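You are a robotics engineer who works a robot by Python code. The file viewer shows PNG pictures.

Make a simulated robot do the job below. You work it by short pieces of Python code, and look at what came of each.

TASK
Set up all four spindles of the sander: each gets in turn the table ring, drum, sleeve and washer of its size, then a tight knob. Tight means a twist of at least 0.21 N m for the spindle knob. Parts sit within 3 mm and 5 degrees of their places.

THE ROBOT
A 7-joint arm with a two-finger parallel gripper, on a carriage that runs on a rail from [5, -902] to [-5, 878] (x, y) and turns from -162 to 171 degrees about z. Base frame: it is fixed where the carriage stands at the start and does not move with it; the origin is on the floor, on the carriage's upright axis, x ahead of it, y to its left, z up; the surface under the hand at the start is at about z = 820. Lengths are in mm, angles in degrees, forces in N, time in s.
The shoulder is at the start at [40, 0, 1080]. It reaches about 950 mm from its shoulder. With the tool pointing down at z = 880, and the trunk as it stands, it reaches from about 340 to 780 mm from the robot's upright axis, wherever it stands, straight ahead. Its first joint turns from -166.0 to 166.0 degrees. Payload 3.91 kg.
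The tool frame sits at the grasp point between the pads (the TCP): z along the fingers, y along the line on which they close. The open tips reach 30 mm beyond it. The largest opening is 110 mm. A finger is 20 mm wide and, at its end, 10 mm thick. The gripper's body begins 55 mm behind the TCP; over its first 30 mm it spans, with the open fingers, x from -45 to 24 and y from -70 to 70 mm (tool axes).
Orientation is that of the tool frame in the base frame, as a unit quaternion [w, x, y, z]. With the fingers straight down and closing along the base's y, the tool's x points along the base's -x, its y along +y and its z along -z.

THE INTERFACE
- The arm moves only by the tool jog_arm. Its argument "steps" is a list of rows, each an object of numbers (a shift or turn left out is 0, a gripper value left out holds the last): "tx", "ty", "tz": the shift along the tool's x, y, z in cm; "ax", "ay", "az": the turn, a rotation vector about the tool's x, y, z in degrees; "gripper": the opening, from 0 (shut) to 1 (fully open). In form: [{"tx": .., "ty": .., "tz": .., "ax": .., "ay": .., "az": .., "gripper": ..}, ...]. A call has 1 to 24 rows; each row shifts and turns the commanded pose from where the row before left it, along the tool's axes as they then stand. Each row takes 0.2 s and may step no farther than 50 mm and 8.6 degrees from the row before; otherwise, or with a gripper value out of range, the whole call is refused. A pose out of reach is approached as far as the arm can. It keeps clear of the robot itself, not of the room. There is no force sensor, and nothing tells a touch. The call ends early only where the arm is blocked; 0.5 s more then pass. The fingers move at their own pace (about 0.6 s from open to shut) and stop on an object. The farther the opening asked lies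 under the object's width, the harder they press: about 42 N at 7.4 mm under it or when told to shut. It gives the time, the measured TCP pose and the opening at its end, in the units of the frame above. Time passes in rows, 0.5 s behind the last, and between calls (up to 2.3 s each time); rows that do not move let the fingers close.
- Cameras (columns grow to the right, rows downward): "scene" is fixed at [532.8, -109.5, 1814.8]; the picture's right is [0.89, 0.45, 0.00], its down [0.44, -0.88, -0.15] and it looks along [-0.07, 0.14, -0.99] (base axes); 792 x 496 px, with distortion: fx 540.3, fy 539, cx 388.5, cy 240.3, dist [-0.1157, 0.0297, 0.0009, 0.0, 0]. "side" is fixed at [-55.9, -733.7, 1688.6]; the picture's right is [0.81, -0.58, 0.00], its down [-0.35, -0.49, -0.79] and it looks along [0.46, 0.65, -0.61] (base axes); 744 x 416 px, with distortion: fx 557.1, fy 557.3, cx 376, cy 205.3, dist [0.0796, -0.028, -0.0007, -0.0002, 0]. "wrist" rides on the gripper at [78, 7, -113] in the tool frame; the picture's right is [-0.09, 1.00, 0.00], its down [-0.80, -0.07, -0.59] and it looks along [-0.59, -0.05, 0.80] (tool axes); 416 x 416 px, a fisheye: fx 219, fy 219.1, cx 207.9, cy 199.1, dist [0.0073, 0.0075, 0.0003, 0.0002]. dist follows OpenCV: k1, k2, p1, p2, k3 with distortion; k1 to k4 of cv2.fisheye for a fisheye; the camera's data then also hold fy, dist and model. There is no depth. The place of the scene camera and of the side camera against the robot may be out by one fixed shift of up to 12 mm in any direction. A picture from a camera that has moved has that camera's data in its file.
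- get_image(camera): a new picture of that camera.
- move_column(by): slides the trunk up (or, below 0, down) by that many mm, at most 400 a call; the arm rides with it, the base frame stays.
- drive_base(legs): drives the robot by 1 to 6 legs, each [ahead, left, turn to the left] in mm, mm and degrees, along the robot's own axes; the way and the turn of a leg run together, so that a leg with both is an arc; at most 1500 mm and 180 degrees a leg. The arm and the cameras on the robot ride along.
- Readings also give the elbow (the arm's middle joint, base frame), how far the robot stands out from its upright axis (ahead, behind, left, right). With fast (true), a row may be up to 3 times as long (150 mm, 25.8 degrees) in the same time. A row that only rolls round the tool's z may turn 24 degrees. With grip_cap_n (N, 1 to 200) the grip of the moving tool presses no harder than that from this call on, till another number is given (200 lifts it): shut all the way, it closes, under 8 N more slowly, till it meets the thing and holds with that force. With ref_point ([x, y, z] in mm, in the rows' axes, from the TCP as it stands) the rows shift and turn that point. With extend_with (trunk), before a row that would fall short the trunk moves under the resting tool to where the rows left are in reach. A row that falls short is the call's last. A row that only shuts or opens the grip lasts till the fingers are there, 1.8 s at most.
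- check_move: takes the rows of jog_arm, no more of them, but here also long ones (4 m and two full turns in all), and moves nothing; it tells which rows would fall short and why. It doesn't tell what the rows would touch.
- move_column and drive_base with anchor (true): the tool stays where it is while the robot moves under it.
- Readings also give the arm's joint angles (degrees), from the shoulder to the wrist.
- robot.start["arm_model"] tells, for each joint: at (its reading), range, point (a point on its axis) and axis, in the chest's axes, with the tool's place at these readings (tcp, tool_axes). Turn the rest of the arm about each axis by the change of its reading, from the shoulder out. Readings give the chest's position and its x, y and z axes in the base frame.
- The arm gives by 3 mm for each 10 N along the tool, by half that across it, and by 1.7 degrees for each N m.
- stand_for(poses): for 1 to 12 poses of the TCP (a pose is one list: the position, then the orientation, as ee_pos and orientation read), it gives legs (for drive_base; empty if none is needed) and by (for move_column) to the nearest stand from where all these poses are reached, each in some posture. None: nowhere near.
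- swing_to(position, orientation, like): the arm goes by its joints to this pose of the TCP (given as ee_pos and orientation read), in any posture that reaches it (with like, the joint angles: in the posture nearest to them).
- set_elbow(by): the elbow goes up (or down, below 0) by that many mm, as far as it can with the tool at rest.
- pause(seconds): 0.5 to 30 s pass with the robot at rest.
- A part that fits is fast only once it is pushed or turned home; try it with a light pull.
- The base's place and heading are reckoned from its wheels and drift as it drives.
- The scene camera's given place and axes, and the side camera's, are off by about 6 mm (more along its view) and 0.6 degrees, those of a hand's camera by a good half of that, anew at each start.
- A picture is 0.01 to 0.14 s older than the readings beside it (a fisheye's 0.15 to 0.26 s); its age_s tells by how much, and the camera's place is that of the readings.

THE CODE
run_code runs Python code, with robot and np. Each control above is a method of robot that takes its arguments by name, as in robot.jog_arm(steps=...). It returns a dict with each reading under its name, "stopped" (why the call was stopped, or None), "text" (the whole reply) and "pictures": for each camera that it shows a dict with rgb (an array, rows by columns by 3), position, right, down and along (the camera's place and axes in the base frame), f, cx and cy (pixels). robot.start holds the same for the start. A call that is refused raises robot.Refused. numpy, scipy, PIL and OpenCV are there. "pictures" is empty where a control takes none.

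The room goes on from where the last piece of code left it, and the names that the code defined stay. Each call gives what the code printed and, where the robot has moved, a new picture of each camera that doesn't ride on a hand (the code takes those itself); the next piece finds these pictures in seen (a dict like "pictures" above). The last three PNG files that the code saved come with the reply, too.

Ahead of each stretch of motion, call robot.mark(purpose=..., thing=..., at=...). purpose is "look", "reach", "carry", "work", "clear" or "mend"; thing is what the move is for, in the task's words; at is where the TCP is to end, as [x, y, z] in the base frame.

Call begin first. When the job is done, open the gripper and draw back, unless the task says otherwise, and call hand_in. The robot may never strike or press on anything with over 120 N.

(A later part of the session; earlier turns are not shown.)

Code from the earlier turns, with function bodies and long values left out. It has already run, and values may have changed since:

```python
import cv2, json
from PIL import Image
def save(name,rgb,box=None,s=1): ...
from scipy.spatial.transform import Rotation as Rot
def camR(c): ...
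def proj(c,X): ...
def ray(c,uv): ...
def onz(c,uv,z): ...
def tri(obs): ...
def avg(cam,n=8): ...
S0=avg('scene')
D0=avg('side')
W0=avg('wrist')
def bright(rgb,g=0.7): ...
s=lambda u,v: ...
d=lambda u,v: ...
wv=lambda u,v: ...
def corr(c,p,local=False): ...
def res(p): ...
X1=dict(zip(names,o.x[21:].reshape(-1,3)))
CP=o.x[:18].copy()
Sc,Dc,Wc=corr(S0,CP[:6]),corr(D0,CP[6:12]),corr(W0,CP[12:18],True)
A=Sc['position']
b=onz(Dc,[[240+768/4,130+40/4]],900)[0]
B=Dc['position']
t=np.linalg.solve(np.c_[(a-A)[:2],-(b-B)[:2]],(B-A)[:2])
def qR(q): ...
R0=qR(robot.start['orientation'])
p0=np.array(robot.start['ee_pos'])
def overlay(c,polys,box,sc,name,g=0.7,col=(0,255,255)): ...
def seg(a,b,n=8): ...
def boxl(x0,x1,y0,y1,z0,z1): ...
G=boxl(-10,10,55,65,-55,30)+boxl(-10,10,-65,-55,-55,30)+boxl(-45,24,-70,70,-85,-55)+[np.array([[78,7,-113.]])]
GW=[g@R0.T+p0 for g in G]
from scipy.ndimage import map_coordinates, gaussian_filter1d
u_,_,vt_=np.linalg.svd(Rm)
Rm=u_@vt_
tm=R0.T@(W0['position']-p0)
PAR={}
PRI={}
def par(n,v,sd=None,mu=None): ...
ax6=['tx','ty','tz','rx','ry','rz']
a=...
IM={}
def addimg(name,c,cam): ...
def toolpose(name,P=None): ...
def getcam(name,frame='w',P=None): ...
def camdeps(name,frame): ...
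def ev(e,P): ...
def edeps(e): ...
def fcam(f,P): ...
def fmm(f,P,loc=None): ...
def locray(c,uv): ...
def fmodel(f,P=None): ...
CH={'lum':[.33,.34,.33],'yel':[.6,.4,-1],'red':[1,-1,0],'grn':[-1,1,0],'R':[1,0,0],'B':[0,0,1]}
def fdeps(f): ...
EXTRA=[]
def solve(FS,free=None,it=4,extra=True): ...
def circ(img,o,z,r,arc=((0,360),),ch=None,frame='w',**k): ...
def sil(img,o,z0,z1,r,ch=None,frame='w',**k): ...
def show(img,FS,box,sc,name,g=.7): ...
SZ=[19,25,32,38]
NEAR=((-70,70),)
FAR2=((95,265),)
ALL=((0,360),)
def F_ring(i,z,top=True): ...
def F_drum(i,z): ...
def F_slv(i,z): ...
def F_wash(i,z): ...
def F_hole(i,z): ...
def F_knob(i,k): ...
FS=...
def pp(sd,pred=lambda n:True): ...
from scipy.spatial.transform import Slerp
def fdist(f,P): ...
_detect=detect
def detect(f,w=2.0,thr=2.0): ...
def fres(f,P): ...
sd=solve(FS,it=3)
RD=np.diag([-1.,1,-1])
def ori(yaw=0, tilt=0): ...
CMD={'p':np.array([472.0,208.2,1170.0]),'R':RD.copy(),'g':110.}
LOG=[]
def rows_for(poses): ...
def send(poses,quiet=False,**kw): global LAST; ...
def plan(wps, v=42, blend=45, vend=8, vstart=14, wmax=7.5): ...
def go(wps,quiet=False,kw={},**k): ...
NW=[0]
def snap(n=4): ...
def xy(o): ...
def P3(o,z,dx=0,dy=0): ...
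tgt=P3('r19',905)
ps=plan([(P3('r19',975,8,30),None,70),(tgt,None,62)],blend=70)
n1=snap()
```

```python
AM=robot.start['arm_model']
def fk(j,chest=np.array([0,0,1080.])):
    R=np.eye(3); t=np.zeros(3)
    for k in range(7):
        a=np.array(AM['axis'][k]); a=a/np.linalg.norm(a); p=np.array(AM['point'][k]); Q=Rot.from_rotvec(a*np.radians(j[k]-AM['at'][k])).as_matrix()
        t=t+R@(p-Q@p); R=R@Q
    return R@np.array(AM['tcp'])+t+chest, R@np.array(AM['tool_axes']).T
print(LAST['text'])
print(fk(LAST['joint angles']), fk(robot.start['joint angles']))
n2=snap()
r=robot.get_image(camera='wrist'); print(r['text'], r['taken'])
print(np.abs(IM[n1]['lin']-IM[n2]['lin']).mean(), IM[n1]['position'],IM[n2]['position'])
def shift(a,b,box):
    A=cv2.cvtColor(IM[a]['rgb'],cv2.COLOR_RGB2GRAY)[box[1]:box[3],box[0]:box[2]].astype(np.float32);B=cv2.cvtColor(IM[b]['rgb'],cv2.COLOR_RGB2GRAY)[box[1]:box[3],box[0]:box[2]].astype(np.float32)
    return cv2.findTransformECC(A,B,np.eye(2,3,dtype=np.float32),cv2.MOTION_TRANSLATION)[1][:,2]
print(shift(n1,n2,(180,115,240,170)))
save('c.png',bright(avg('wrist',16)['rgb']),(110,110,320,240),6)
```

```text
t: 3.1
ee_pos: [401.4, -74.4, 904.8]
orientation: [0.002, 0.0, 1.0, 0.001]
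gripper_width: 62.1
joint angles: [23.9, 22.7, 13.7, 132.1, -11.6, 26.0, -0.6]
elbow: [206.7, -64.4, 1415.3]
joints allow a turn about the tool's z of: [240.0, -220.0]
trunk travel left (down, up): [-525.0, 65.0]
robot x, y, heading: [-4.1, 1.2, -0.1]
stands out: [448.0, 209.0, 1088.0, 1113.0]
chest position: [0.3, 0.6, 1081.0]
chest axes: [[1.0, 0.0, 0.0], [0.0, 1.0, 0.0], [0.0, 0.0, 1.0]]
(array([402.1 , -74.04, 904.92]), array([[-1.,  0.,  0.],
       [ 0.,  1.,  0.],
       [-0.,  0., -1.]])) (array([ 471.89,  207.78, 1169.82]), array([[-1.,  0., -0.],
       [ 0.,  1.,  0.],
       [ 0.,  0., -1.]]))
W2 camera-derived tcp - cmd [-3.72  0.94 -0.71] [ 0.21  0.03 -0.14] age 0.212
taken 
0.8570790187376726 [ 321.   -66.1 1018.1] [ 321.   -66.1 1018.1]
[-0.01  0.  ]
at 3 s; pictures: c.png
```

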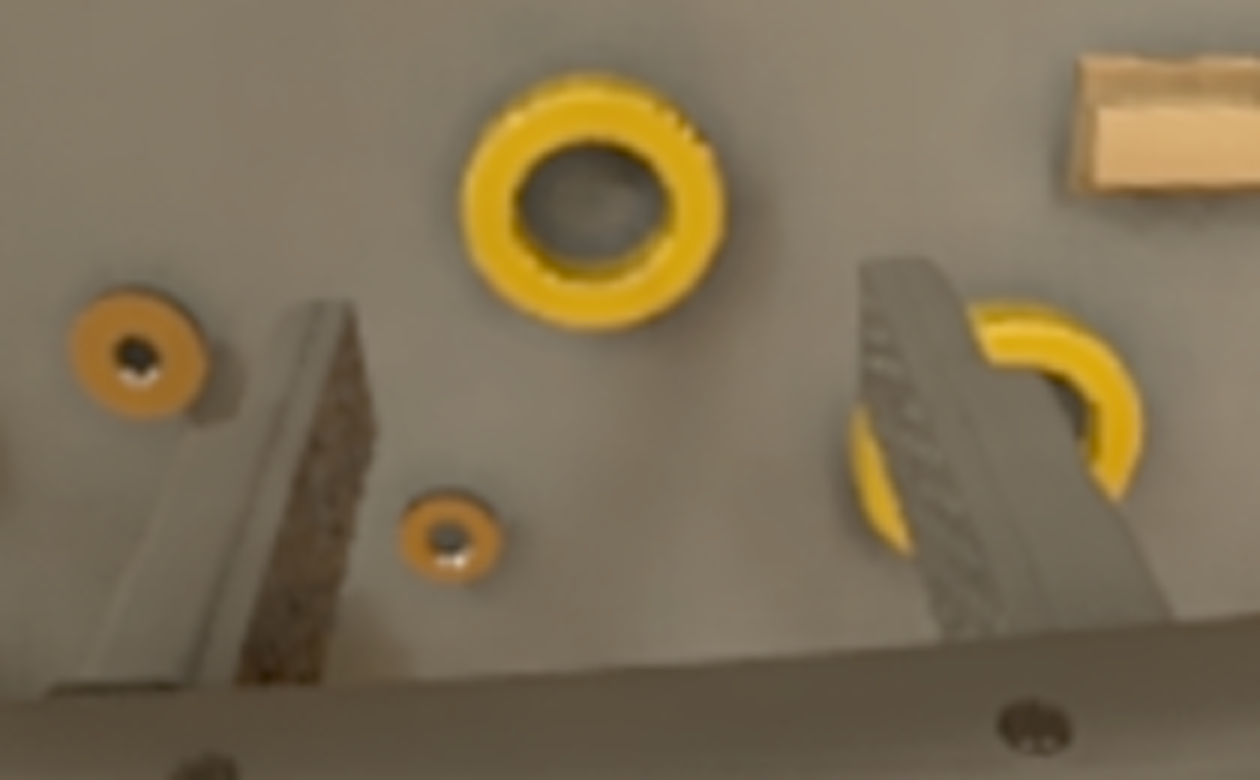

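```python
tm=np.array([78.,7,-113])
def setpose(c,r):
    c['pcam']=c['position']-(camR(c).T@Rm)@tm; c['ee']=np.array(r['ee_pos']); c['pfk'],Rf=fk(r['joint angles'],np.array([0,0,r['chest position'][2]-1.0])); c['w']=r['gripper_width']; c['j']=r['joint angles']
    c['Rs']=[camR(c).T@Rm,qR(r['orientation']),Rf]
    c['Rt']=Rot.from_matrix(c['Rs']).mean().as_matrix(); c['pt']=.45*c['ee']+.45*c['pfk']+.1*c['pcam']
    for i,a in enumerate(ax6): par(c['name']+'.'+a,0,.7 if i<3 else .12)
setpose(IM['W0'],robot.start); setpose(IM['W1'],LAST); IM['W0']['cmd']=(np.array([472.0,208.2,1170.0]),RD)
def snap(n=6):
    NW[0]+=1; name=f'W{NW[0]}'; c=addimg(name,avg('wrist',n),'wrist'); c['cmd']=(CMD['p'].copy(),CMD['R'].copy()); setpose(c,LAST)
    print(name,'ee/fk/cam - cmd',c['ee']-CMD['p'],c['pfk']-CMD['p'],c['pcam']-CMD['p'],'rot',np.degrees(Rot.from_matrix(c['Rt']@CMD['R'].T).as_rotvec()))
    return name
par('f.dw',0,.3);par('f.hw',10,.2);par('f.tip',30,.2)
def line(img,x,y,z,dr,t0,t1,nrm,frame='t',**k): return dict(img=img,kind='line',x=x,y=y,z=z,r=0,dir=np.array(dr,float),t0=t0,t1=t1,nrm=nrm,frame=frame,o='fing',**k)
def F_fing(i,parts='abcdef',zb=28):
    h=IM[i]['w']/2; L=[]
    for sg,ks in ((-1,'abc'),(1,'def')):
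        Y=(sg*h,'f.dw' if sg>0 else '-f.dw')
        if ks[0] in parts: L.append(line(i,'f.hw',Y,'-f.tip',[0,0,1],3,zb,[0,-sg,0],n=20))
        if ks[1] in parts: L.append(line(i,0,Y,'-f.tip',[1,0,0],-8,8,[0,-sg,0],n=14))
        if ks[2] in parts: L.append(line(i,'-f.hw',Y,'-f.tip',[0,sg,0],1,6,[0,0,-1],n=7))
    return L
# seed with the corners
cn=[('W1',(-10,-31,-30),(110+352.5/6-.5,110+300.5/6-.5)),('W1',(10,-31,-30),(110+380.5/6-.5,110+430.5/6-.5)),('W1',(-10,31,-30),(110+860.5/6-.5,110+262.5/6-.5))]
for i,X,uv in cn: print(proj(getcam(i,'t'),X)[0]-uv)
EXTRA[:]=[(['wrist.'+a for a in ax6],lambda P:np.concatenate([(proj(getcam(i,'t',P),X)[0]-uv)/.4 for i,X,uv in cn]))]
wz=lambda u,v:np.array([(u+.5)/3-.5,(v+.5)/3-.5])
pn=[('r19',('zt',4),wz(627,432)),('w25',('zt',2),wz(399,508)),('w19',('zt',2),wz(555,598)),('k3',('zt','hk'),wz(214,542)),('s19',('zt','hs'),wz(1148,669))]
EXTRA.append((camdeps('W1','w')+['zt']+[o+k for o,_,_ in pn for k in('.x','.y')],lambda P:np.concatenate([(proj(getcam('W1','w',P),[P[o+'.x'],P[o+'.y'],ev(z,P)])[0]-uv)/.4 for o,z,uv in pn])))
sd=solve(FS,it=4); pp(sd,lambda n:n[:3] in('wri','zt','zs','r19','W1.'))
EXTRA[:]=[]
FF=F_fing('W1','abcdef')+F_fing('W0','abcdef')
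N1=F_ring('W1',19)+F_wash('W1',19)+F_wash('W1',25)+F_knob('W1','k3')+F_slv('W1',19)
FS+=N1+FF
for w_ in (1.5,1.2):
    for f in FS: detect(f,w_,1.2)
    sd=solve(FS,it=2)
pp(sd)
show('W1',FS,(50,110,400,240),4,'a.png');show('W0',FS,(90,130,360,240),5,'b.png');
```

```text
[-4.46 -1.09]
[-4.25 -0.09]
[-4.79 -1.79]
W1.rx=0.09(0.11), W1.ry=-0.05(0.12), W1.rz=0.00(0.10), W1.tx=0.32(0.62), W1.ty=-0.14(0.61), W1.tz=0.06(0.63), r19.x=403.96(0.80), r19.y=-75.89(0.72), wrist.rx=0.38(0.13), wrist.ry=-0.31(0.14), wrist.rz=-0.17(0.14), wrist.tx=-3.56(0.41), wrist.ty=-0.13(0.44), wrist.tz=-1.12(0.88), zs=908.12(1.20), zt=819.24(1.30)
W0.rx=-0.05(0.08), W0.ry=-0.08(0.10), W0.rz=-0.06(0.08), W0.tx=-0.64(0.58), W0.ty=0.09(0.62), W0.tz=0.18(0.61), W1.rx=0.23(0.08), W1.ry=0.03(0.11), W1.rz=-0.04(0.08), W1.tx=0.64(0.57), W1.ty=-0.05(0.61), W1.tz=-0.07(0.62), d19.x=521.36(0.73), d19.y=64.20(0.55), d25.x=616.89(0.90), d25.y=4.91(0.63), d32.x=627.08(0.93), d32.y=-56.98(0.69), d38.x=570.46(0.87), d38.y=-149.02(0.79), f.dw=0.47(0.10), f.hw=9.68(0.06), f.tip=30.01(0.20), h19.x=714.10(1.12), h19.y=146.42(0.73), h25.x=714.67(1.10), h25.y=46.60(0.72), h32.x=715.08(1.11), h32.y=-53.43(0.78), h38.x=715.73(1.15), h38.y=-153.18(0.91), hd=56.12(0.25), hk=19.37(0.22), hr=7.26(0.23), hs=58.32(0.24), hw=1.81(0.24), k1.x=535.52(0.80), k1.y=-84.71(0.70), k2.x=474.30(0.77), k2.y=-158.27(0.79), k3.x=417.66(0.75), k3.y=-226.70(0.93), k4.x=515.92(0.86), k4.y=-218.51(0.91), r19.x=403.64(0.63), r19.y=-75.85(0.63), r25.x=508.52(0.76), r25.y=185.68(0.62), r32.x=455.49(0.66), r32.y=-5.61(0.56), rb=4.00(0.10), rd19=9.20(0.08), rd25=12.23(0.10), rd32=15.81(0.10), rd38=18.79(0.09), rh19=20.20(0.15), rh25=23.32(0.15), rh32=26.75(0.16), rh38=29.80(0.16), ri19=12.40(0.07), ri25=15.48(0.11), ri32=18.91(0.10), rkb=7.98(0.09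), rkh=3.59(0.10), ro19=19.89(0.09), ro25=22.85(0.11), ro32=26.40(0.11), rw19=9.14(0.09), rw25=11.95(0.09), rw38=19.28(0.15), s19.x=482.93(0.69), s19.y=120.99(0.55), s25.x=636.11(1.00), s25.y=-173.43(0.88), s32.x=472.41(0.81), s32.y=330.47(0.86), s38.x=542.08(0.77), s38.y=-7.84(0.59), scene.rx=-0.78(0.10), scene.ry=-0.10(0.11), scene.rz=0.44(0.10), scene.tx=-1.81(2.04), scene.ty=-0.61(1.76), scene.tz=0.81(1.78), side.rx=0.23(0.05), side.ry=-0.36(0.07), side.rz=-0.37(0.10), side.tx=1.56(2.00), side.ty=-2.64(2.27), side.tz=-9.50(1.99), so19=11.63(0.07), so25=14.24(0.12), so32=18.10(0.11), so38=21.19(0.10), w19.x=469.60(0.72), w19.y=-108.64(0.69), w25.x=423.97(0.69), w25.y=-158.48(0.78), w38.x=629.05(0.94), w38.y=86.18(0.65), wrist.rx=0.20(0.12), wrist.ry=-0.44(0.09), wrist.rz=-0.05(0.04), wrist.tx=-3.93(0.28), wrist.ty=1.23(0.36), wrist.tz=-2.63(0.41), zs=910.42(0.94), zt=821.69(1.07)
at 3 s; pictures: a.png, b.png
```

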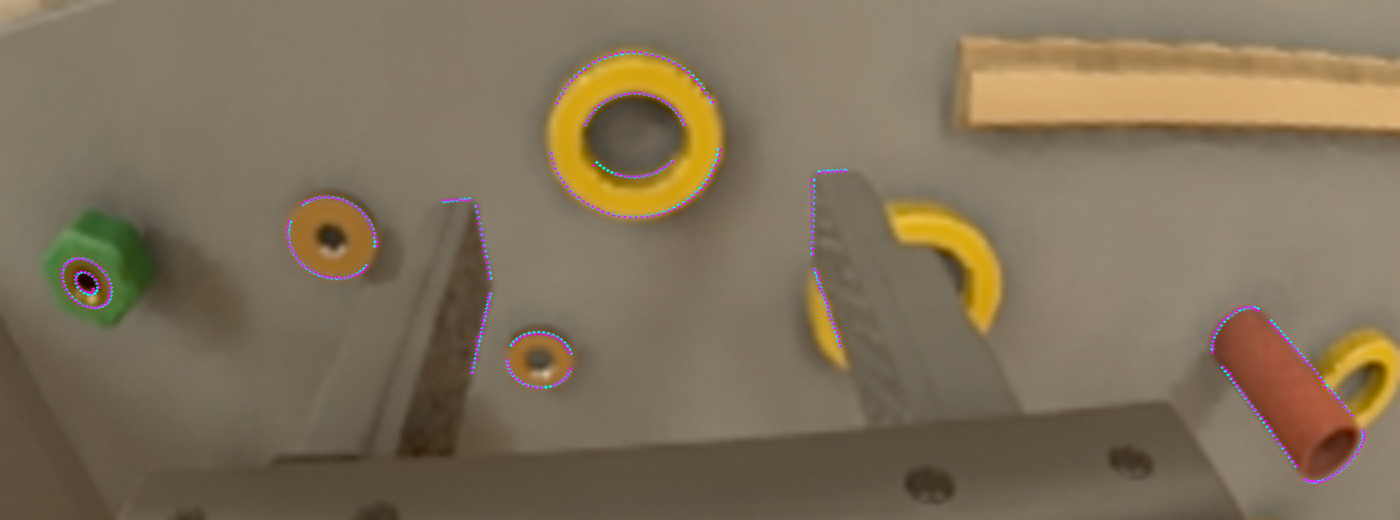

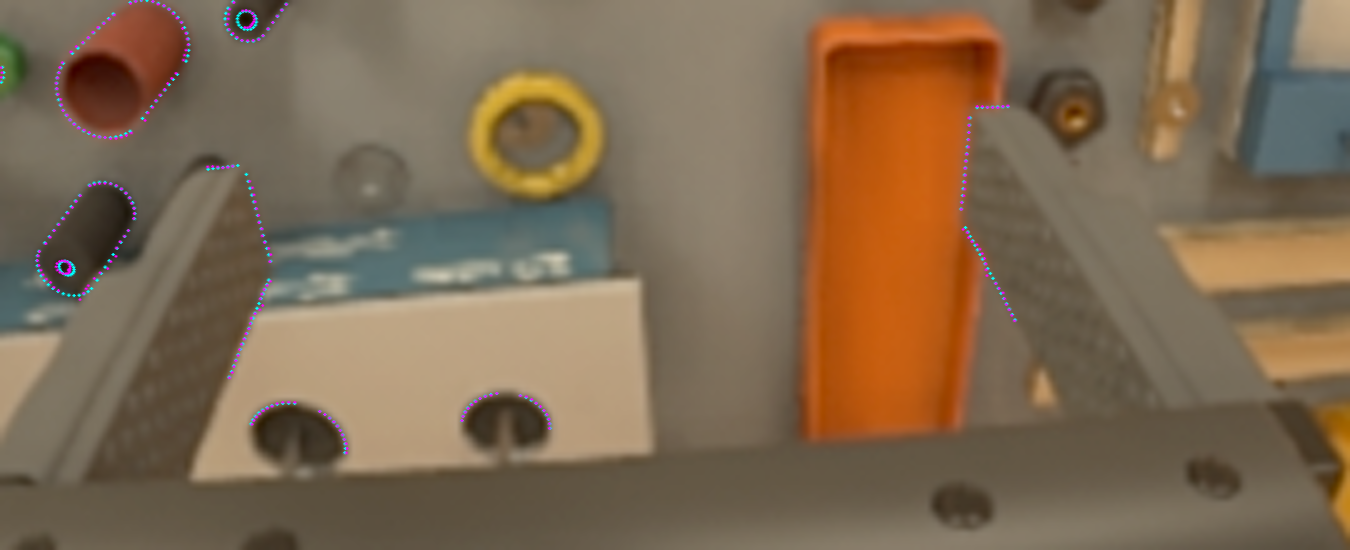

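```python
def off(n): return IM[n]['cmd'][0]-toolpose(n)[0]
def rofs(n): return np.degrees(Rot.from_matrix(toolpose(n)[1]@IM[n]['cmd'][1].T).as_rotvec())
print(off('W0'),off('W1'),rofs('W0'),rofs('W1'))
t=P3('r19',PAR['zt']+30+3.8)+off('W1')
go([(t,None,52)],v=20,vend=5)
n=snap()
N=F_ring(n,19)+F_wash(n,25)+F_knob(n,'k3')+F_fing(n,'acdf')
for f in N: detect(f,2.5,1.2)
solve(N,lambda k:k.startswith(n+'.'))
FS+=N
for f in N: detect(f,1.5,1.2)
sd=solve(FS,it=2);pp(sd,lambda k:k[:3] in('wri','zt','zs','r19',n+'.','hr','ro1'))
print(toolpose(n)[0],off(n),rofs(n))
show(n,FS,(50,110,400,240),4,'a.png');save('b.png',bright(IM[n]['rgb']),(150,130,270,230),10)
```

```text
[ 1.1  -0.09 -0.06] [1.97 0.72 0.2 ] [-0.04  0.   -0.07] [ 0.38 -0.13 -0.15]
t 4.3 cmd [405.61 -75.13 855.69] err [-0.61 -1.27 -0.09] [ 0.23  0.   -0.11] w 51.9 j [20.7, 30.3, 9.9, 131.5, -14.7, 19.2, 1.9] 
W3 ee/fk/cam - cmd [-0.61 -1.27 -0.09] [-0.77 -0.99  0.59] [-3.08 -1.65  1.12] rot [ 0.22  0.06 -0.09]
W3.rx=-0.09(0.10), W3.ry=-0.02(0.12), W3.rz=-0.04(0.09), W3.tx=0.46(0.46), W3.ty=0.15(0.46), W3.tz=1.47(0.51), hr=7.29(0.21), r19.x=403.41(0.51), r19.y=-76.33(0.47), ro19=19.95(0.08), wrist.rx=0.18(0.12), wrist.ry=-0.37(0.08), wrist.rz=-0.08(0.04), wrist.tx=-3.73(0.25), wrist.ty=1.28(0.34), wrist.tz=-2.66(0.36), zs=908.77(0.74), zt=819.72(0.82)
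[405.14 -76.16 857.5 ] [ 0.47  1.04 -1.81] [ 0.13  0.04 -0.13]
at 4 s; pictures: scene, side, a.png, b.png
```

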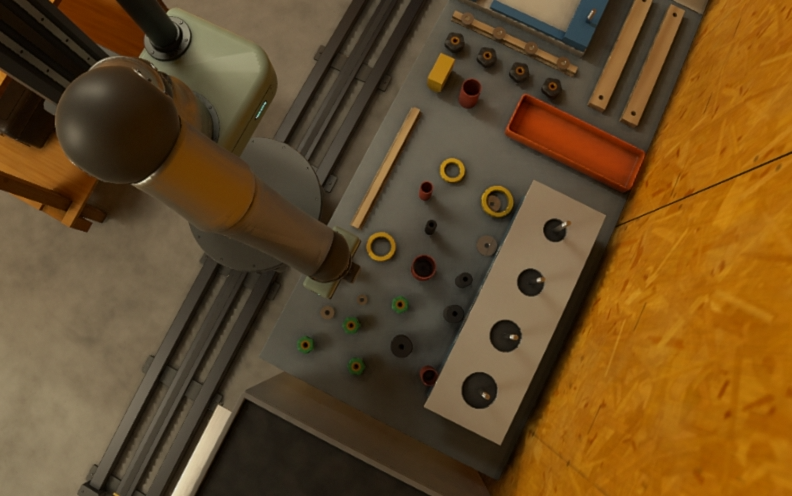

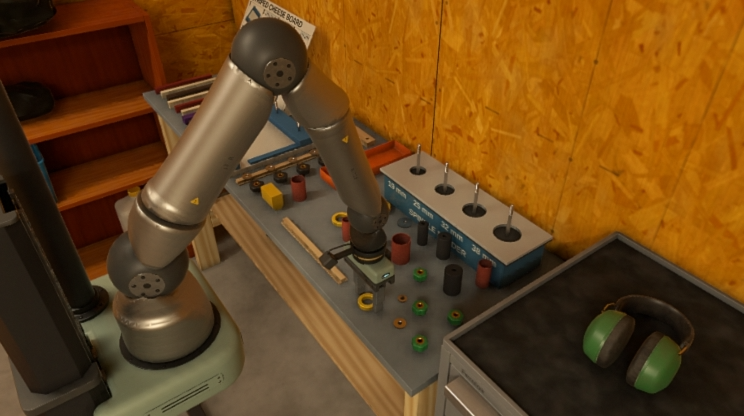

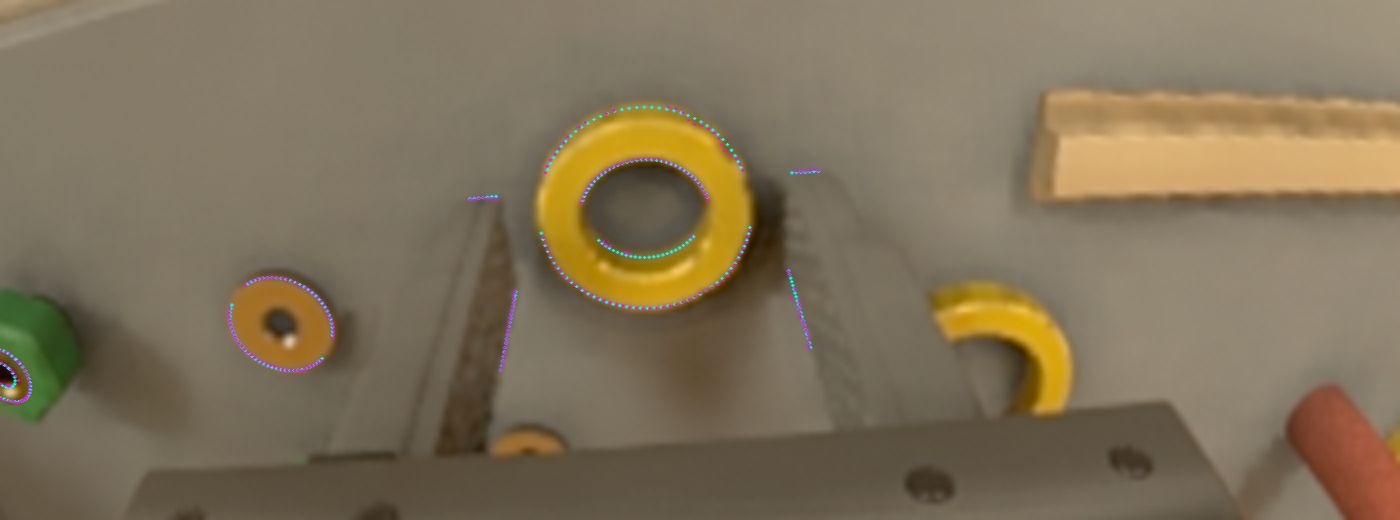

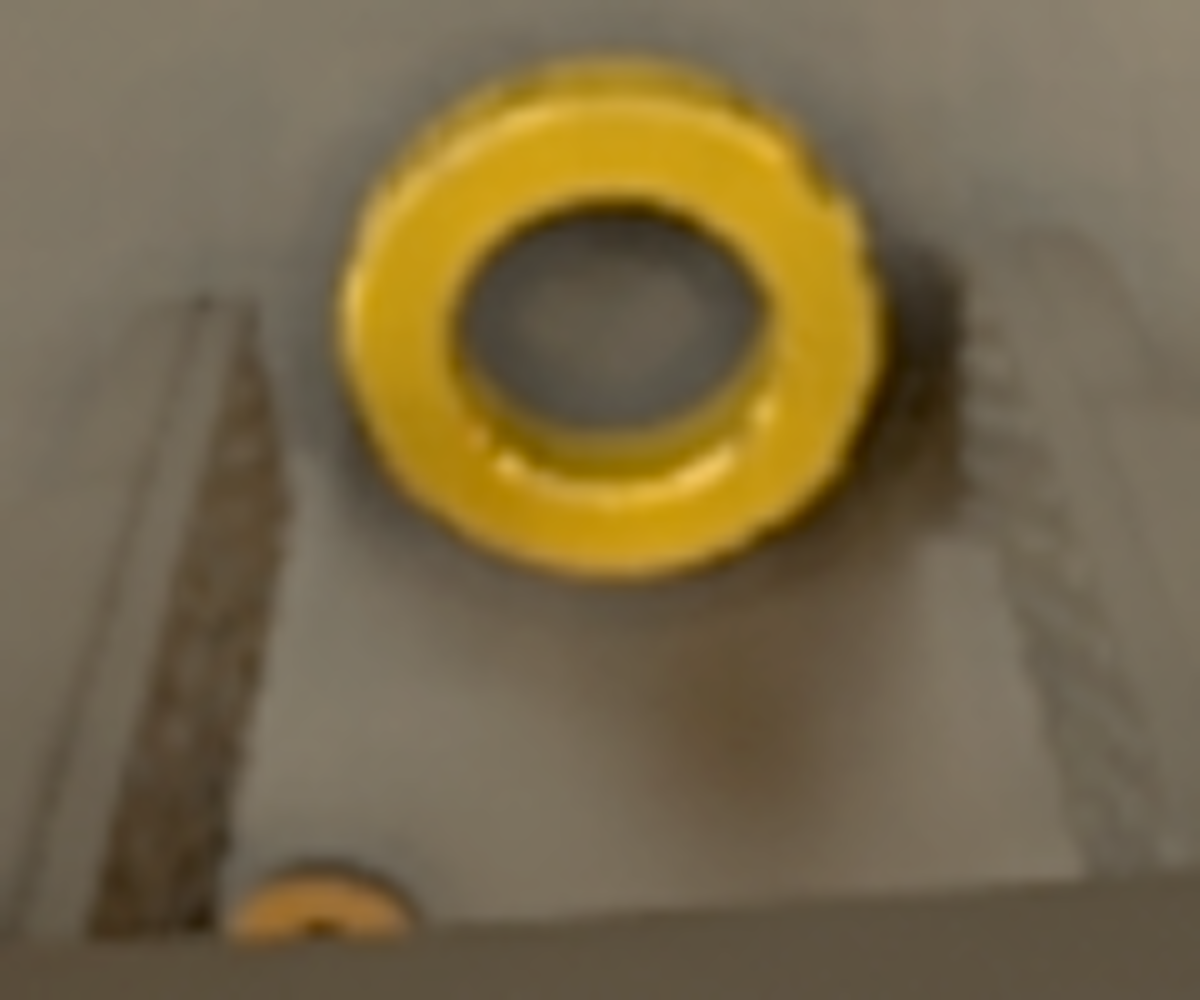

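```python
im=IM[n]['rgb']
print(np.c_[np.arange(130,194),im[130:194,211]].T)
print(np.c_[np.arange(178,245),im[162,178:245]].T)
Y=cv2.cvtColor(im,cv2.COLOR_RGB2YCrCb)
save('a.png',np.hstack([cv2.normalize(Y[130:230,150:270,k],None,0,255,cv2.NORM_MINMAX) for k in range(3)]),None,4)
save('b.png',np.hstack([cv2.normalize(im[130:230,150:270,k],None,0,255,cv2.NORM_MINMAX) for k in range(3)]),None,4)
```

```text
[[130 131 132 133 134 135 136 137 138 139 140 141 142 143 144 145 146 147 148 149 150 151 152 153 154 155 156 157 158 159 160 161 162 163 164 165 166 167 168
  169 170 171 172 173 174 175 176 177 178 179 180 181 182 183 184 185 186 187 188 189 190 191 192 193]
 [ 88  86  84  82  84 102 129 142 150 166 188 188 184 186 188 189 189 191 177 125  65  34  32  34  37  43  51  55  58  60  63  65  66  67  68  69  69  66  63
   60  58  59  66  87 104 110 111 122 163 196 200 185 180 180 182 178 157 111  73  63  62  64  66  68]
 [ 82  79  78  75  73  83 100 105 108 121 138 136 130 130 132 132 132 135 126  86  40  22  25  28  31  38  44  47  50  53  56  58  58  60  60  61  61  59  57
   55  53  52  54  68  77  79  76  82 116 143 144 128 122 122 123 123 109  76  52  50  52  52  54  57]
 [ 66  64  63  60  52  45  39  24  14  18  28  20  10   8   8   7   7  15  22  12   0   3  15  19  22  27  31  34  36  39  42  44  45  46  46  47  47  46  45
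   44  43  39  32  28  20  10   0   0  16  29  24   8   3   4   8  18  27  23  22  32  37  38  38  40]]
[[178 179 180 181 182 183 184 185 186 187 188 189 190 191 192 193 194 195 196 197 198 199 200 201 202 203 204 205 206 207 208 209 210 211 212 213 214 215 216
  217 218 219 220 221 222 223 224 225 226 227 228 229 230 231 232 233 234 235 236 237 238 239 240 241 242 243 244]
 [ 74  71  69  68  71  92 138 182 179 174 173 172 171 171 169 157 125  82  55  48  47  46  48  52  57  62  64  64  65  65  65  65  65  66  68  69  70  71  70
   69  68  65  60  55  53  49  51  62  89 127 155 169 172 172 170 170 170 168 154 106  56  30  24  25  26  26  28]
 [ 68  66  64  63  61  72 104 136 128 122 121 120 119 119 119 111  87  56  40  39  41  41  42  46  50  53  56  56  56  56  57  57  57  58  60  61  62  62  62
   61  60  58  54  50  48  44  43  48  65  92 111 119 120 120 119 119 120 120 111  73  36  18  17  19  20  20  22]
 [ 56  55  53  50  41  34  35  37  14   5   7   7   6   7  12  15  13   8  15  26  31  32  33  35  38  40  41  41  42  42  43  43  44  45  46  47  47  48  48
   47  47  46  43  40  38  34  29  22  19  21  18  13  10   9   8   8  10  16  23  10   0   0   7  10  12  11  12]]
at 4 s; pictures: a.png, b.png
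```

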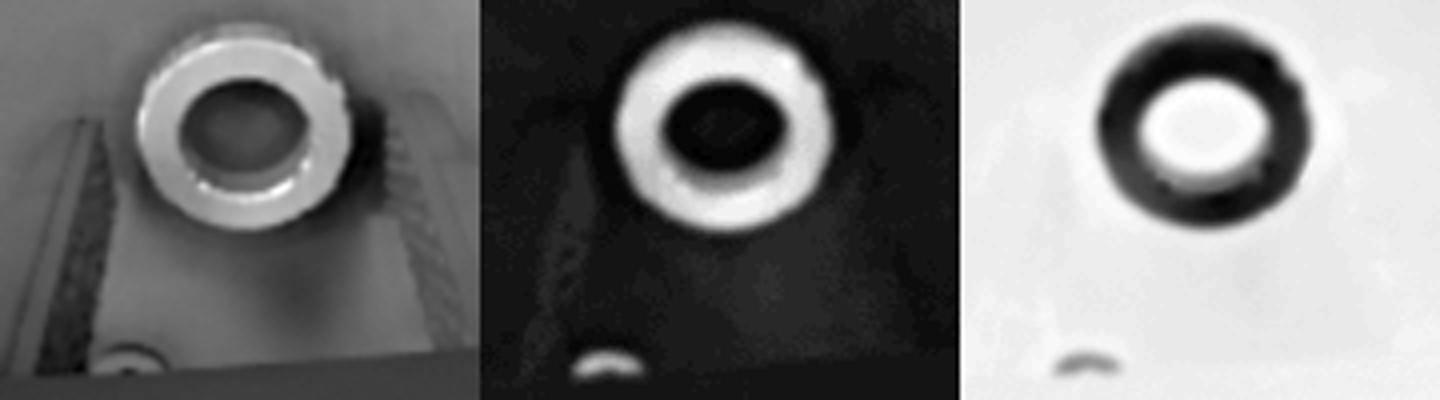

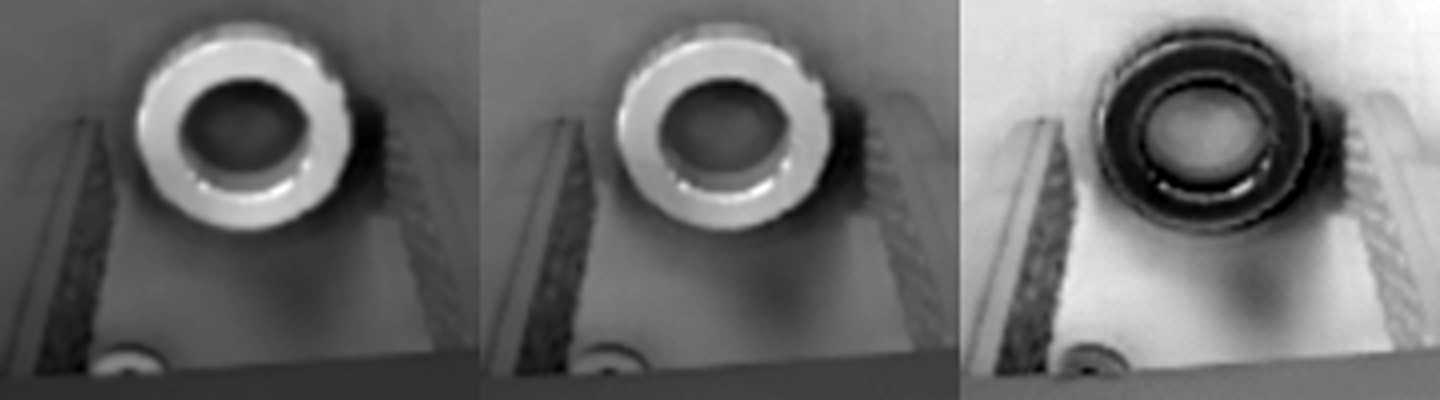

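```python
CH['Y']=[.299,.587,.114]
YC=np.array([[.299,.587,.114],[.5,-.419,-.081],[-.169,-.331,.5]])*np.array([[1],[.5],[.5]])
def detect(f,w=2.0,thr=1.2):
    uv,n,X=fmodel(f); c=IM[f['img']]; H,W=c['rgb'].shape[:2]; f['d0']=fdist(f,PAR)
    ok=(uv[:,0]>4)&(uv[:,0]<W-5)&(uv[:,1]>4)&(uv[:,1]<H-5)
    if c['cam']=='wrist' and f['o']!='fing': ok&=vis(f['img'],uv,X if f['frame']=='t' else None,f)
    if f.get('mask') is not None: ok&=f['mask'](uv,X)
    uv,n=uv[ok],n[ok]
    if len(uv)==0: f['uv']=np.zeros((0,2)); return f
    if 'spl' not in c:
        from scipy.ndimage import spline_filter
        c['spl']=[spline_filter(c['lin'][:,:,k],3,mode='nearest') for k in range(3)]
    ss=np.arange(-w-1,w+1.01,.1); Q=uv[:,None,:]+ss[None,:,None]*n[:,None,:]
    pr=np.stack([map_coordinates(c['spl'][k],[Q[...,1],Q[...,0]],order=3,mode='nearest',prefilter=False) for k in range(3)],-1)
    g=gaussian_filter1d(pr,3.5,axis=1,order=1,mode='nearest')*10
    ch=f.get('ch')
    if ch is None: m=np.linalg.norm(g@YC.T,axis=2)
    else: m=-(g@np.array(CH[ch[1:]]))*(1 if ch[0]=='+' else -1)
    mm=m.copy(); mm[:,:10]=-1e9; mm[:,-10:]=-1e9
    j=mm.argmax(1); I=np.arange(len(j))
    ok=(j>10)&(j<len(ss)-11)&(m[I,j]>thr)
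    a,b,cc=m[I,j-1],m[I,j],m[I,j+1]; of=ss[j]+.1*.5*(a-cc)/np.minimum(a-2*b+cc,-1e-9)
    f['uv']=(uv+of[:,None]*n)[ok]; n=n[ok]
    if ok.sum()==0: return f
    f['loc']=locray(c,f['uv'])
    f['sc']=.1/np.maximum(np.abs(fmm(f,PAR,locray(c,f['uv']+.1*n))-fmm(f,PAR)),1e-4)
    return f
from scipy.spatial import ConvexHull
def handmask(i):
    c=IM[i]
    if 'hm' not in c:
        k=getcam(i,'t'); m=np.zeros((416,416),np.uint8); h=c['w']/2
        for sg in (-1,1):
            V=np.array([[x,sg*(h+y),z] for x in(-10,10) for y,z in((0,-30),(8,-30),(0,0),(14,-8),(0,45),(17,45))])
            uv=proj(k,V); cv2.fillConvexPoly(m,np.round(uv[ConvexHull(uv).vertices]*16).astype(np.int32),1,8,4)
        cv2.fillPoly(m,[np.array([[0,416],[0,300],[68,262],[84,227],[200,222],[343,209],[365,243],[416,300],[416,416]],np.int32)],1)
        c['hm']=cv2.dilate(m,np.ones((5,5),np.uint8))|c.get('extra',0)
    return c['hm']
def vis(i,uv,X,f):
    m=handmask(i); q=np.clip(np.round(uv).astype(int),0,415); return m[q[:,1],q[:,0]]==0
def F_ring(i,z,close=False,o=None,zb='zt',**k):
    o=o or f'r{z}'
    L=[circ(i,o,(zb,'hr'),f'ro{z}',((100,260),),'+Y',**k),circ(i,o,(zb,'hr'),f'ri{z}',((-80,80),),'-Y',**k)]
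    if close: L+=[circ(i,o,zb,f'ro{z}',((-40,40),),'+Y',**k),circ(i,o,zb,f'ri{z}',((135,225),),'-Y',**k)]
    return L
def F_drum(i,z,o=None,zb='zt',**k):
    o=o or f'd{z}'
    return [circ(i,o,(zb,'hd'),f'rd{z}',FAR2,'-Y',**k),circ(i,o,zb,f'rd{z}',NEAR,'-Y',**k),sil(i,o,(zb,5),(zb,'hd',-5),f'rd{z}','-Y',**k),circ(i,o,(zb,'hd'),'rb',ALL,'-Y',sd=.4,**k)]
FS=[f for f in FS if not f['o'].startswith('r')]
for f in FS:
    if f.get('ch')=='-lum': f['ch']='-Y'
    if f.get('ch')=='+red': f['sd']=.6
for z in (19,25,32): FS+=F_ring('S0',z)+F_ring('W0',z)
FS+=F_ring('D0',19,True)+F_ring('D0',32,True)+F_ring('W1',19,True)+F_ring('W3',19,True)
PAR['hr']=9
for w_ in (1.8,1.2):
    for f in FS: detect(f,w_)
    sd=solve(FS,it=2)
pp(sd,lambda k:k[:3] in('wri','zt','zs','r19','W3.','W1.','hr','ro1','ri1','hd','hs','hw','hk','f.d'))
print(toolpose(n)[0],off(n),rofs(n))
show(n,FS,(110,120,300,230),7,'a.png');show('W1',FS,(110,110,300,220),7,'b.png');
```

```text
W1.rx=0.18(0.09), W1.ry=0.03(0.11), W1.rz=0.03(0.08), W1.tx=-0.13(0.46), W1.ty=-0.25(0.47), W1.tz=-1.64(0.48), W3.rx=-0.06(0.10), W3.ry=-0.03(0.12), W3.rz=-0.03(0.09), W3.tx=-0.02(0.47), W3.ty=0.35(0.47), W3.tz=1.45(0.51), f.dw=0.46(0.08), hd=56.87(0.25), hk=20.00(0.23), hr=7.87(0.27), hs=58.81(0.37), hw=2.30(0.23), r19.x=402.66(0.52), r19.y=-76.18(0.47), ri19=12.30(0.07), ro19=20.27(0.10), wrist.rx=-0.05(0.13), wrist.ry=-0.39(0.09), wrist.rz=-0.06(0.04), wrist.tx=-3.80(0.26), wrist.ty=1.91(0.37), wrist.tz=-2.50(0.36), zs=907.87(0.77), zt=818.88(0.84)
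[404.65 -75.96 857.47] [ 0.95  0.83 -1.78] [ 0.16  0.04 -0.12]
at 4 s; pictures: a.png, b.png
```

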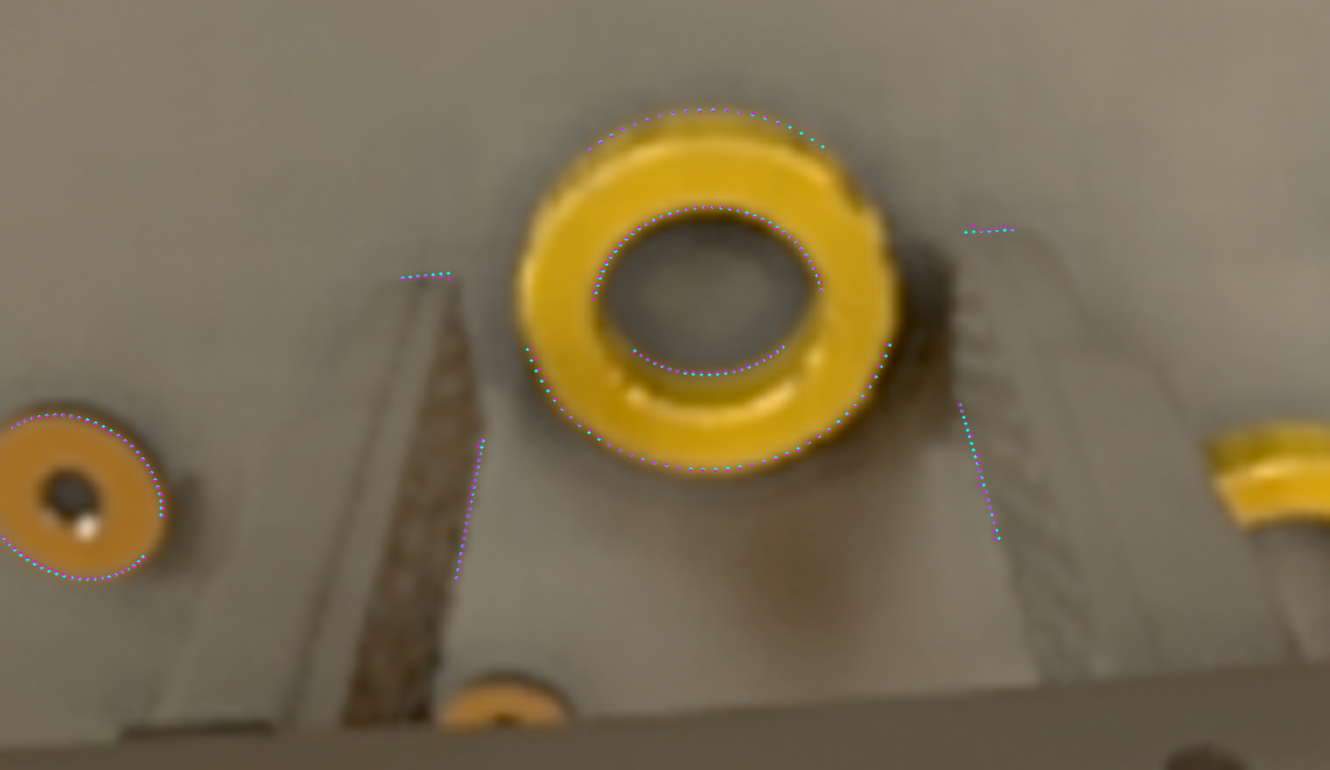

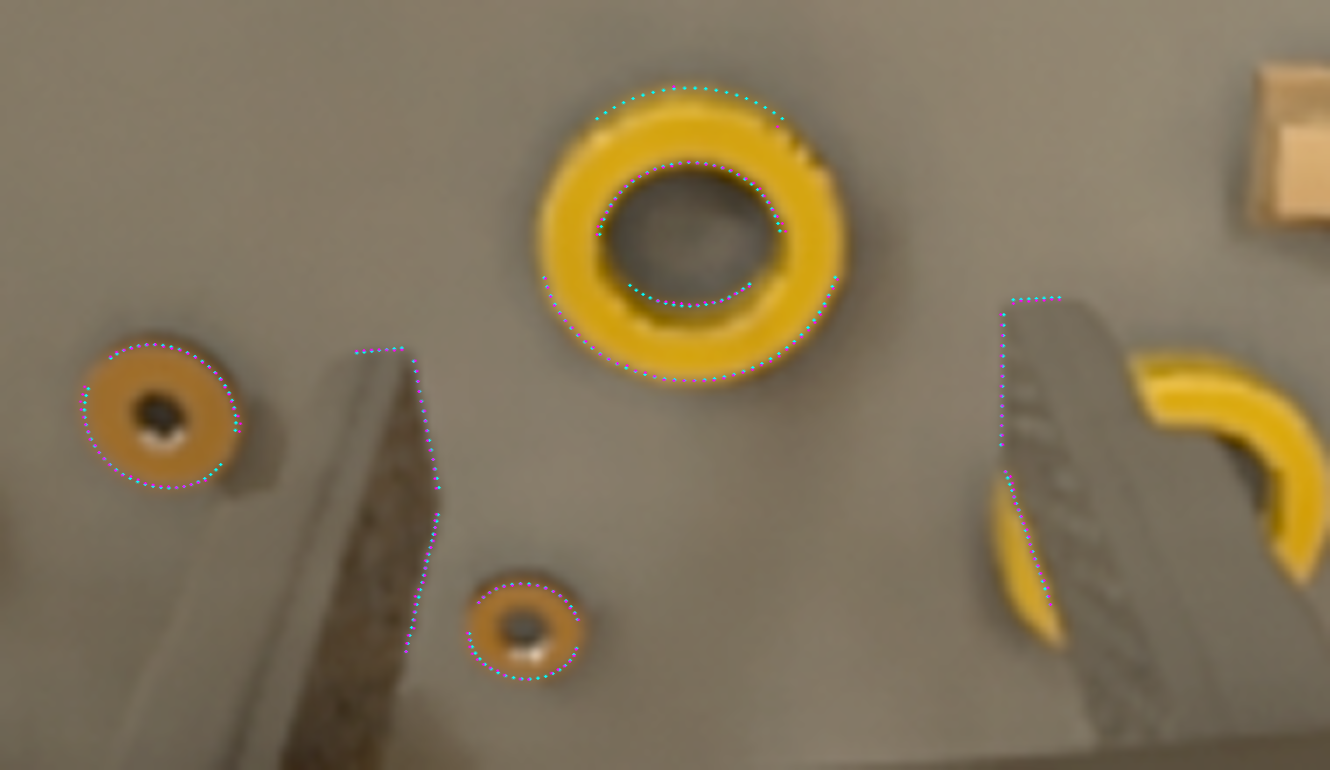

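```python
na=snap(); print(shift('W3',na,(180,130,245,195)))
LAST=robot.pause(seconds=0.5); print(LAST['text'])
nb=snap(); print(shift('W3',nb,(180,130,245,195)))
```

```text
W4 ee/fk/cam - cmd [-0.61 -1.27 -0.09] [-0.77 -0.99  0.59] [-3.08 -1.65  1.12] rot [ 0.22  0.06 -0.09]
[-0.  0.]
t: 4.8
ee_pos: [405.0, -76.3, 855.9]
orientation: [0.001, 0.001, 1.0, 0.002]
gripper_width: 51.9
joint angles: [20.7, 30.2, 9.9, 131.5, -14.7, 19.2, 1.9]
elbow: [251.1, -72.5, 1389.6]
trunk travel left (down, up): [-525.0, 65.0]
robot x, y, heading: [-4.1, 1.2, -0.1]
stands out: [451.0, 209.0, 1088.0, 1113.0]
chest position: [0.3, 0.6, 1081.0]
chest axes: [[1.0, 0.0, 0.0], [0.0, 1.0, 0.0], [0.0, 0.0, 1.0]]
W5 ee/fk/cam - cmd [-0.61 -1.17  0.21] [-0.41 -1.13  1.23] [-3.12 -1.58  1.47] rot [ 0.2  -0.02 -0.09]
[1.28 1.06]
at 5 s; pictures: scene, side
```

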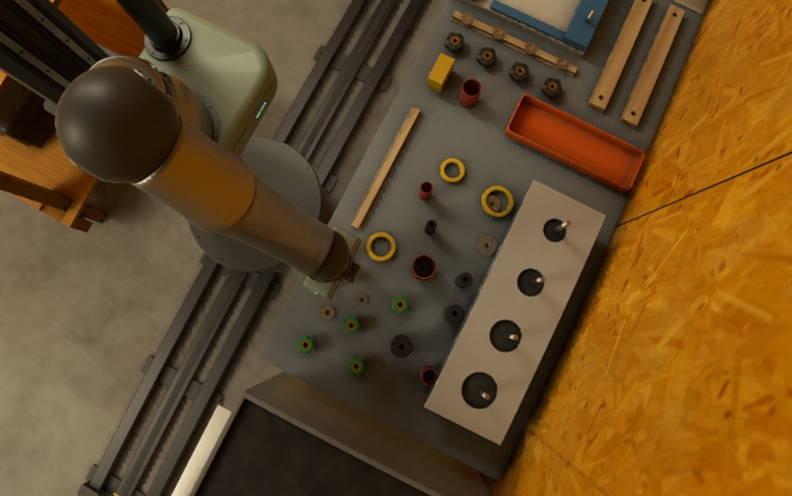

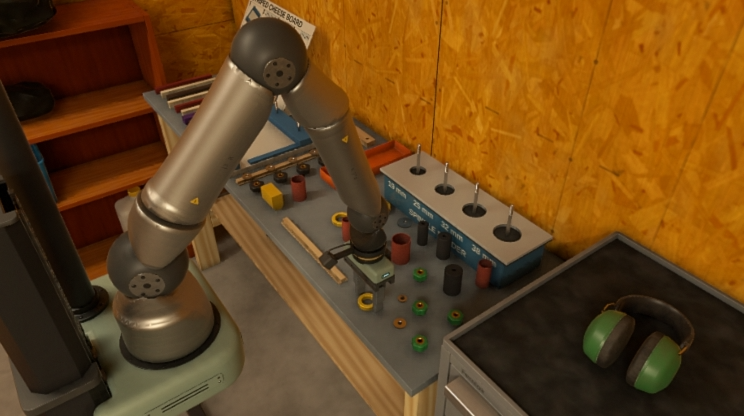

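```python
for i in ('W1','W3'):
    for k,a in enumerate(ax6): PRI[i+'.'+a]=(0,2.5 if k<3 else .25)
def F_wash(i,z,o=None,zb='zt',ch=None,**k):
    o=o or f'w{z}'
    return [circ(i,o,(zb,'hw'),f'rw{z}',ALL,ch,**k)]
FS=[f for f in FS if not f['o'].startswith('w')]
for z in (19,25,38): FS+=F_wash('S0',z,sd=.4)
for z in (19,25): FS+=F_wash('W1',z,ch='+R')+F_wash('D0',z,ch='+R',sd=.6)
n='W5'
N=F_ring(n,19,True)+F_wash(n,25,ch='+R')+F_knob(n,'k3')+F_fing(n,'acdf')
FS+=F_wash('W3',25,ch='+R')
PAR['hw']=3
def addfit(n,N,w0=3,glob=True,new=()):
    global FS
    for w_ in (w0,1.8):
        for f in N: detect(f,w_)
        solve(N,lambda k:k.startswith(n+'.') or k.split('.')[0] in new,it=2,extra=False)
    for f in N: detect(f,1.3)
    FS+=N
    return solve(FS,it=2) if glob else solve(N,lambda k:k.startswith(n+'.') or k.split('.')[0] in new,it=2,extra=False)
for f in FS: detect(f,1.5)
addfit(n,N)
for f in FS: detect(f,1.2)
sd=solve(FS,it=2)
pp(sd,lambda k:k[:3] in('wri','zt','zs','r19','W3.','W1.','W5.','W0.','hr','ro1','ri1','hd','hs','hw','hk','f.d','h19'))
print(toolpose(n)[0],off(n),rofs(n))
# recess depth from the side picture
PAR['zf']=PAR['zs']-7
Z=[circ('D0',f'h{z}','zf',f'rh{z}',((130,165),(195,230)),'-Y') for z in SZ]
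for w_ in (2,1.2):
    for f in Z: detect(f,w_)
    print(solve(Z,lambda k:k=='zf'),PAR['zs']-PAR['zf'])
show('D0',Z,(400,135,540,250),9,'a.png');
```

```text
W0.rx=0.03(0.08), W0.ry=0.02(0.11), W0.rz=0.04(0.08), W0.tx=0.40(0.58), W0.ty=-0.04(0.62), W0.tz=0.05(0.62), W1.rx=0.19(0.12), W1.ry=-0.03(0.20), W1.rz=0.06(0.10), W1.tx=-0.45(0.60), W1.ty=0.10(0.60), W1.tz=-0.66(0.65), W3.rx=-0.01(0.16), W3.ry=0.04(0.22), W3.rz=0.07(0.12), W3.tx=-0.58(0.58), W3.ty=0.82(0.59), W3.tz=3.07(0.69), W5.rx=0.01(0.10), W5.ry=0.01(0.12), W5.rz=-0.02(0.09), W5.tx=-0.36(0.56), W5.ty=-0.01(0.58), W5.tz=-0.19(0.60), f.dw=0.45(0.07), h19.x=713.68(1.08), h19.y=146.50(0.72), hd=57.13(0.26), hk=20.86(0.25), hr=8.67(0.25), hs=58.97(0.37), hw=2.80(0.31), r19.x=402.24(0.60), r19.y=-75.69(0.58), ri19=12.40(0.06), ro19=20.15(0.10), wrist.rx=-0.12(0.13), wrist.ry=-0.30(0.09), wrist.rz=-0.08(0.04), wrist.tx=-3.51(0.26), wrist.ty=2.08(0.38), wrist.tz=-2.44(0.34), zs=908.23(0.87), zt=819.69(0.96)
[404.48 -76.33 856.3 ] [ 1.13  1.2  -0.61] [ 0.22 -0.01 -0.1 ]
{'zf': np.float64(0.1729521163536302)} 6.36632525707148
{'zf': np.float64(0.14808898590375472)} 6.351225541826352
at 5 s; pictures: a.png
```

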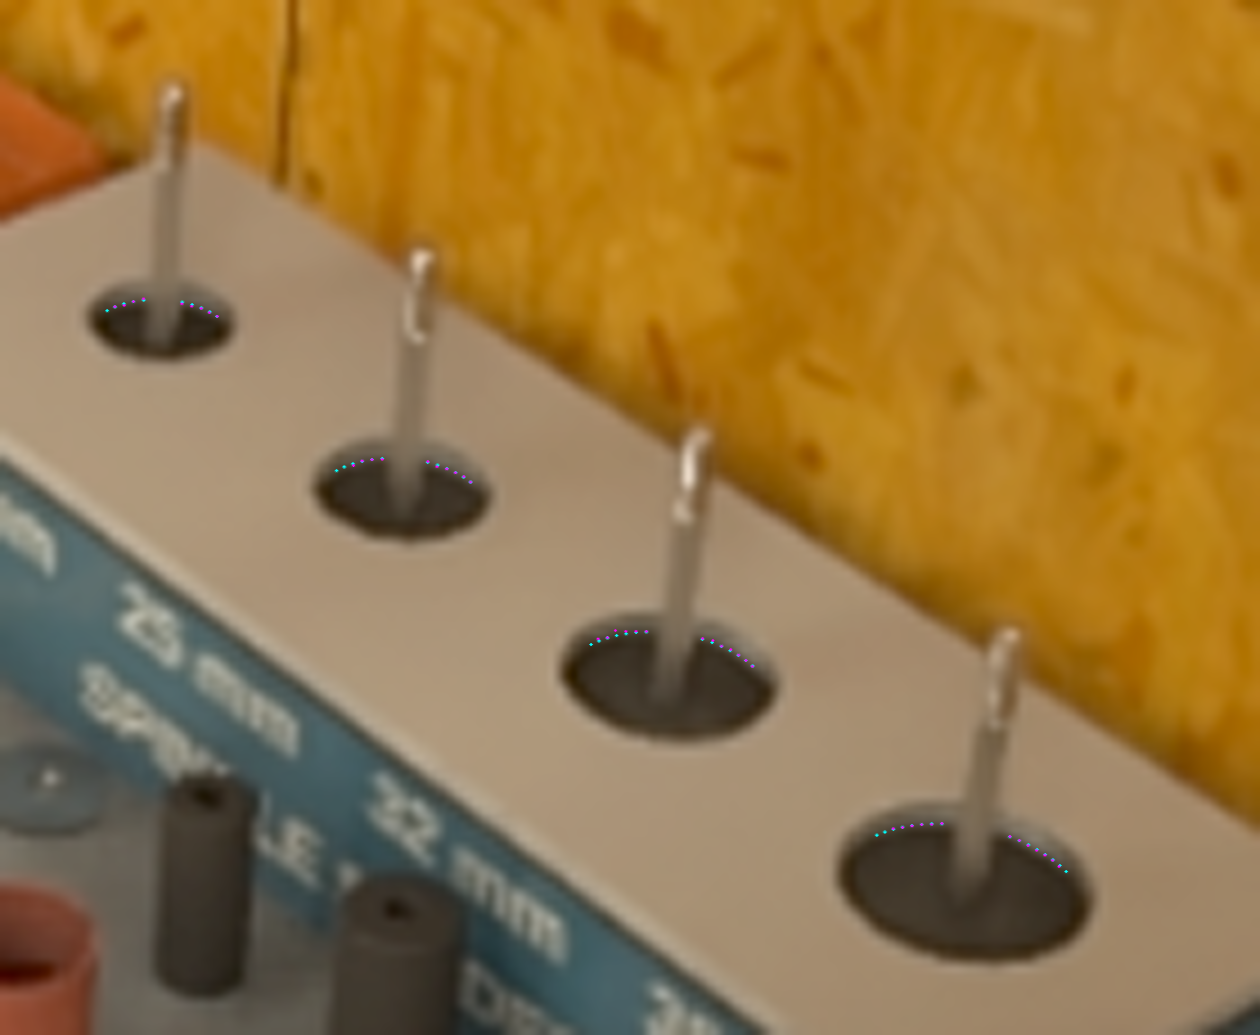

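```python
def hold(k=2,g=None): return [(CMD['p'].copy(),CMD['R'].copy(),g)]*k
def tail(ps,k=2,g=None): return ps+[(ps[-1][0],ps[-1][1],g)]*k
def gos(wps,k=2,kw={},**a): return send(tail(plan(wps,**a),k),**kw)
def mark(p,t,at): robot.mark(purpose=p,thing=t,at=[float(v) for v in at])
o5=off('W5')
t=P3('r19',PAR['zt']+30+4.3)+o5
r=send([(t,RD,46.),(t,RD,34.5)])
assert 36<r['gripper_width']<42
zs=PAR['zs']
tg=P3('h19',zs+34.3+16)+o5
mark('carry','19 mm table ring',P3('h19',zs+31))
gos([(CMD['p']+[10,8,150],),(np.r_[tg[:2],1075],),(tg,)],blend=[110,32])
n=snap(); save('a.png',bright(IM[n]['rgb']),None,3)
```

```text
t 5.5 cmd [403.37 -74.48 853.38] err [-1.77 -2.02  3.82] [ 0.11 -0.11 -0.11] w 39.2 j [20.5, 30.2, 9.7, 131.9, -14.8, 18.8, 2.1] 
t 9.4 cmd [714.81 147.7  957.92] err [-1.31  0.4  -0.42] [ 0.23 -0.11 -0.11] w 39.1 j [-4.2, 58.1, 18.5, 53.8, -16.6, 70.1, 20.1] 
W6 ee/fk/cam - cmd [-1.31  0.4  -0.42] [-0.89 -0.66 -0.31] [-2.19 -0.73  1.41] rot [ 0.12 -0.08 -0.08]
at 9 s; pictures: scene, side, a.png
```

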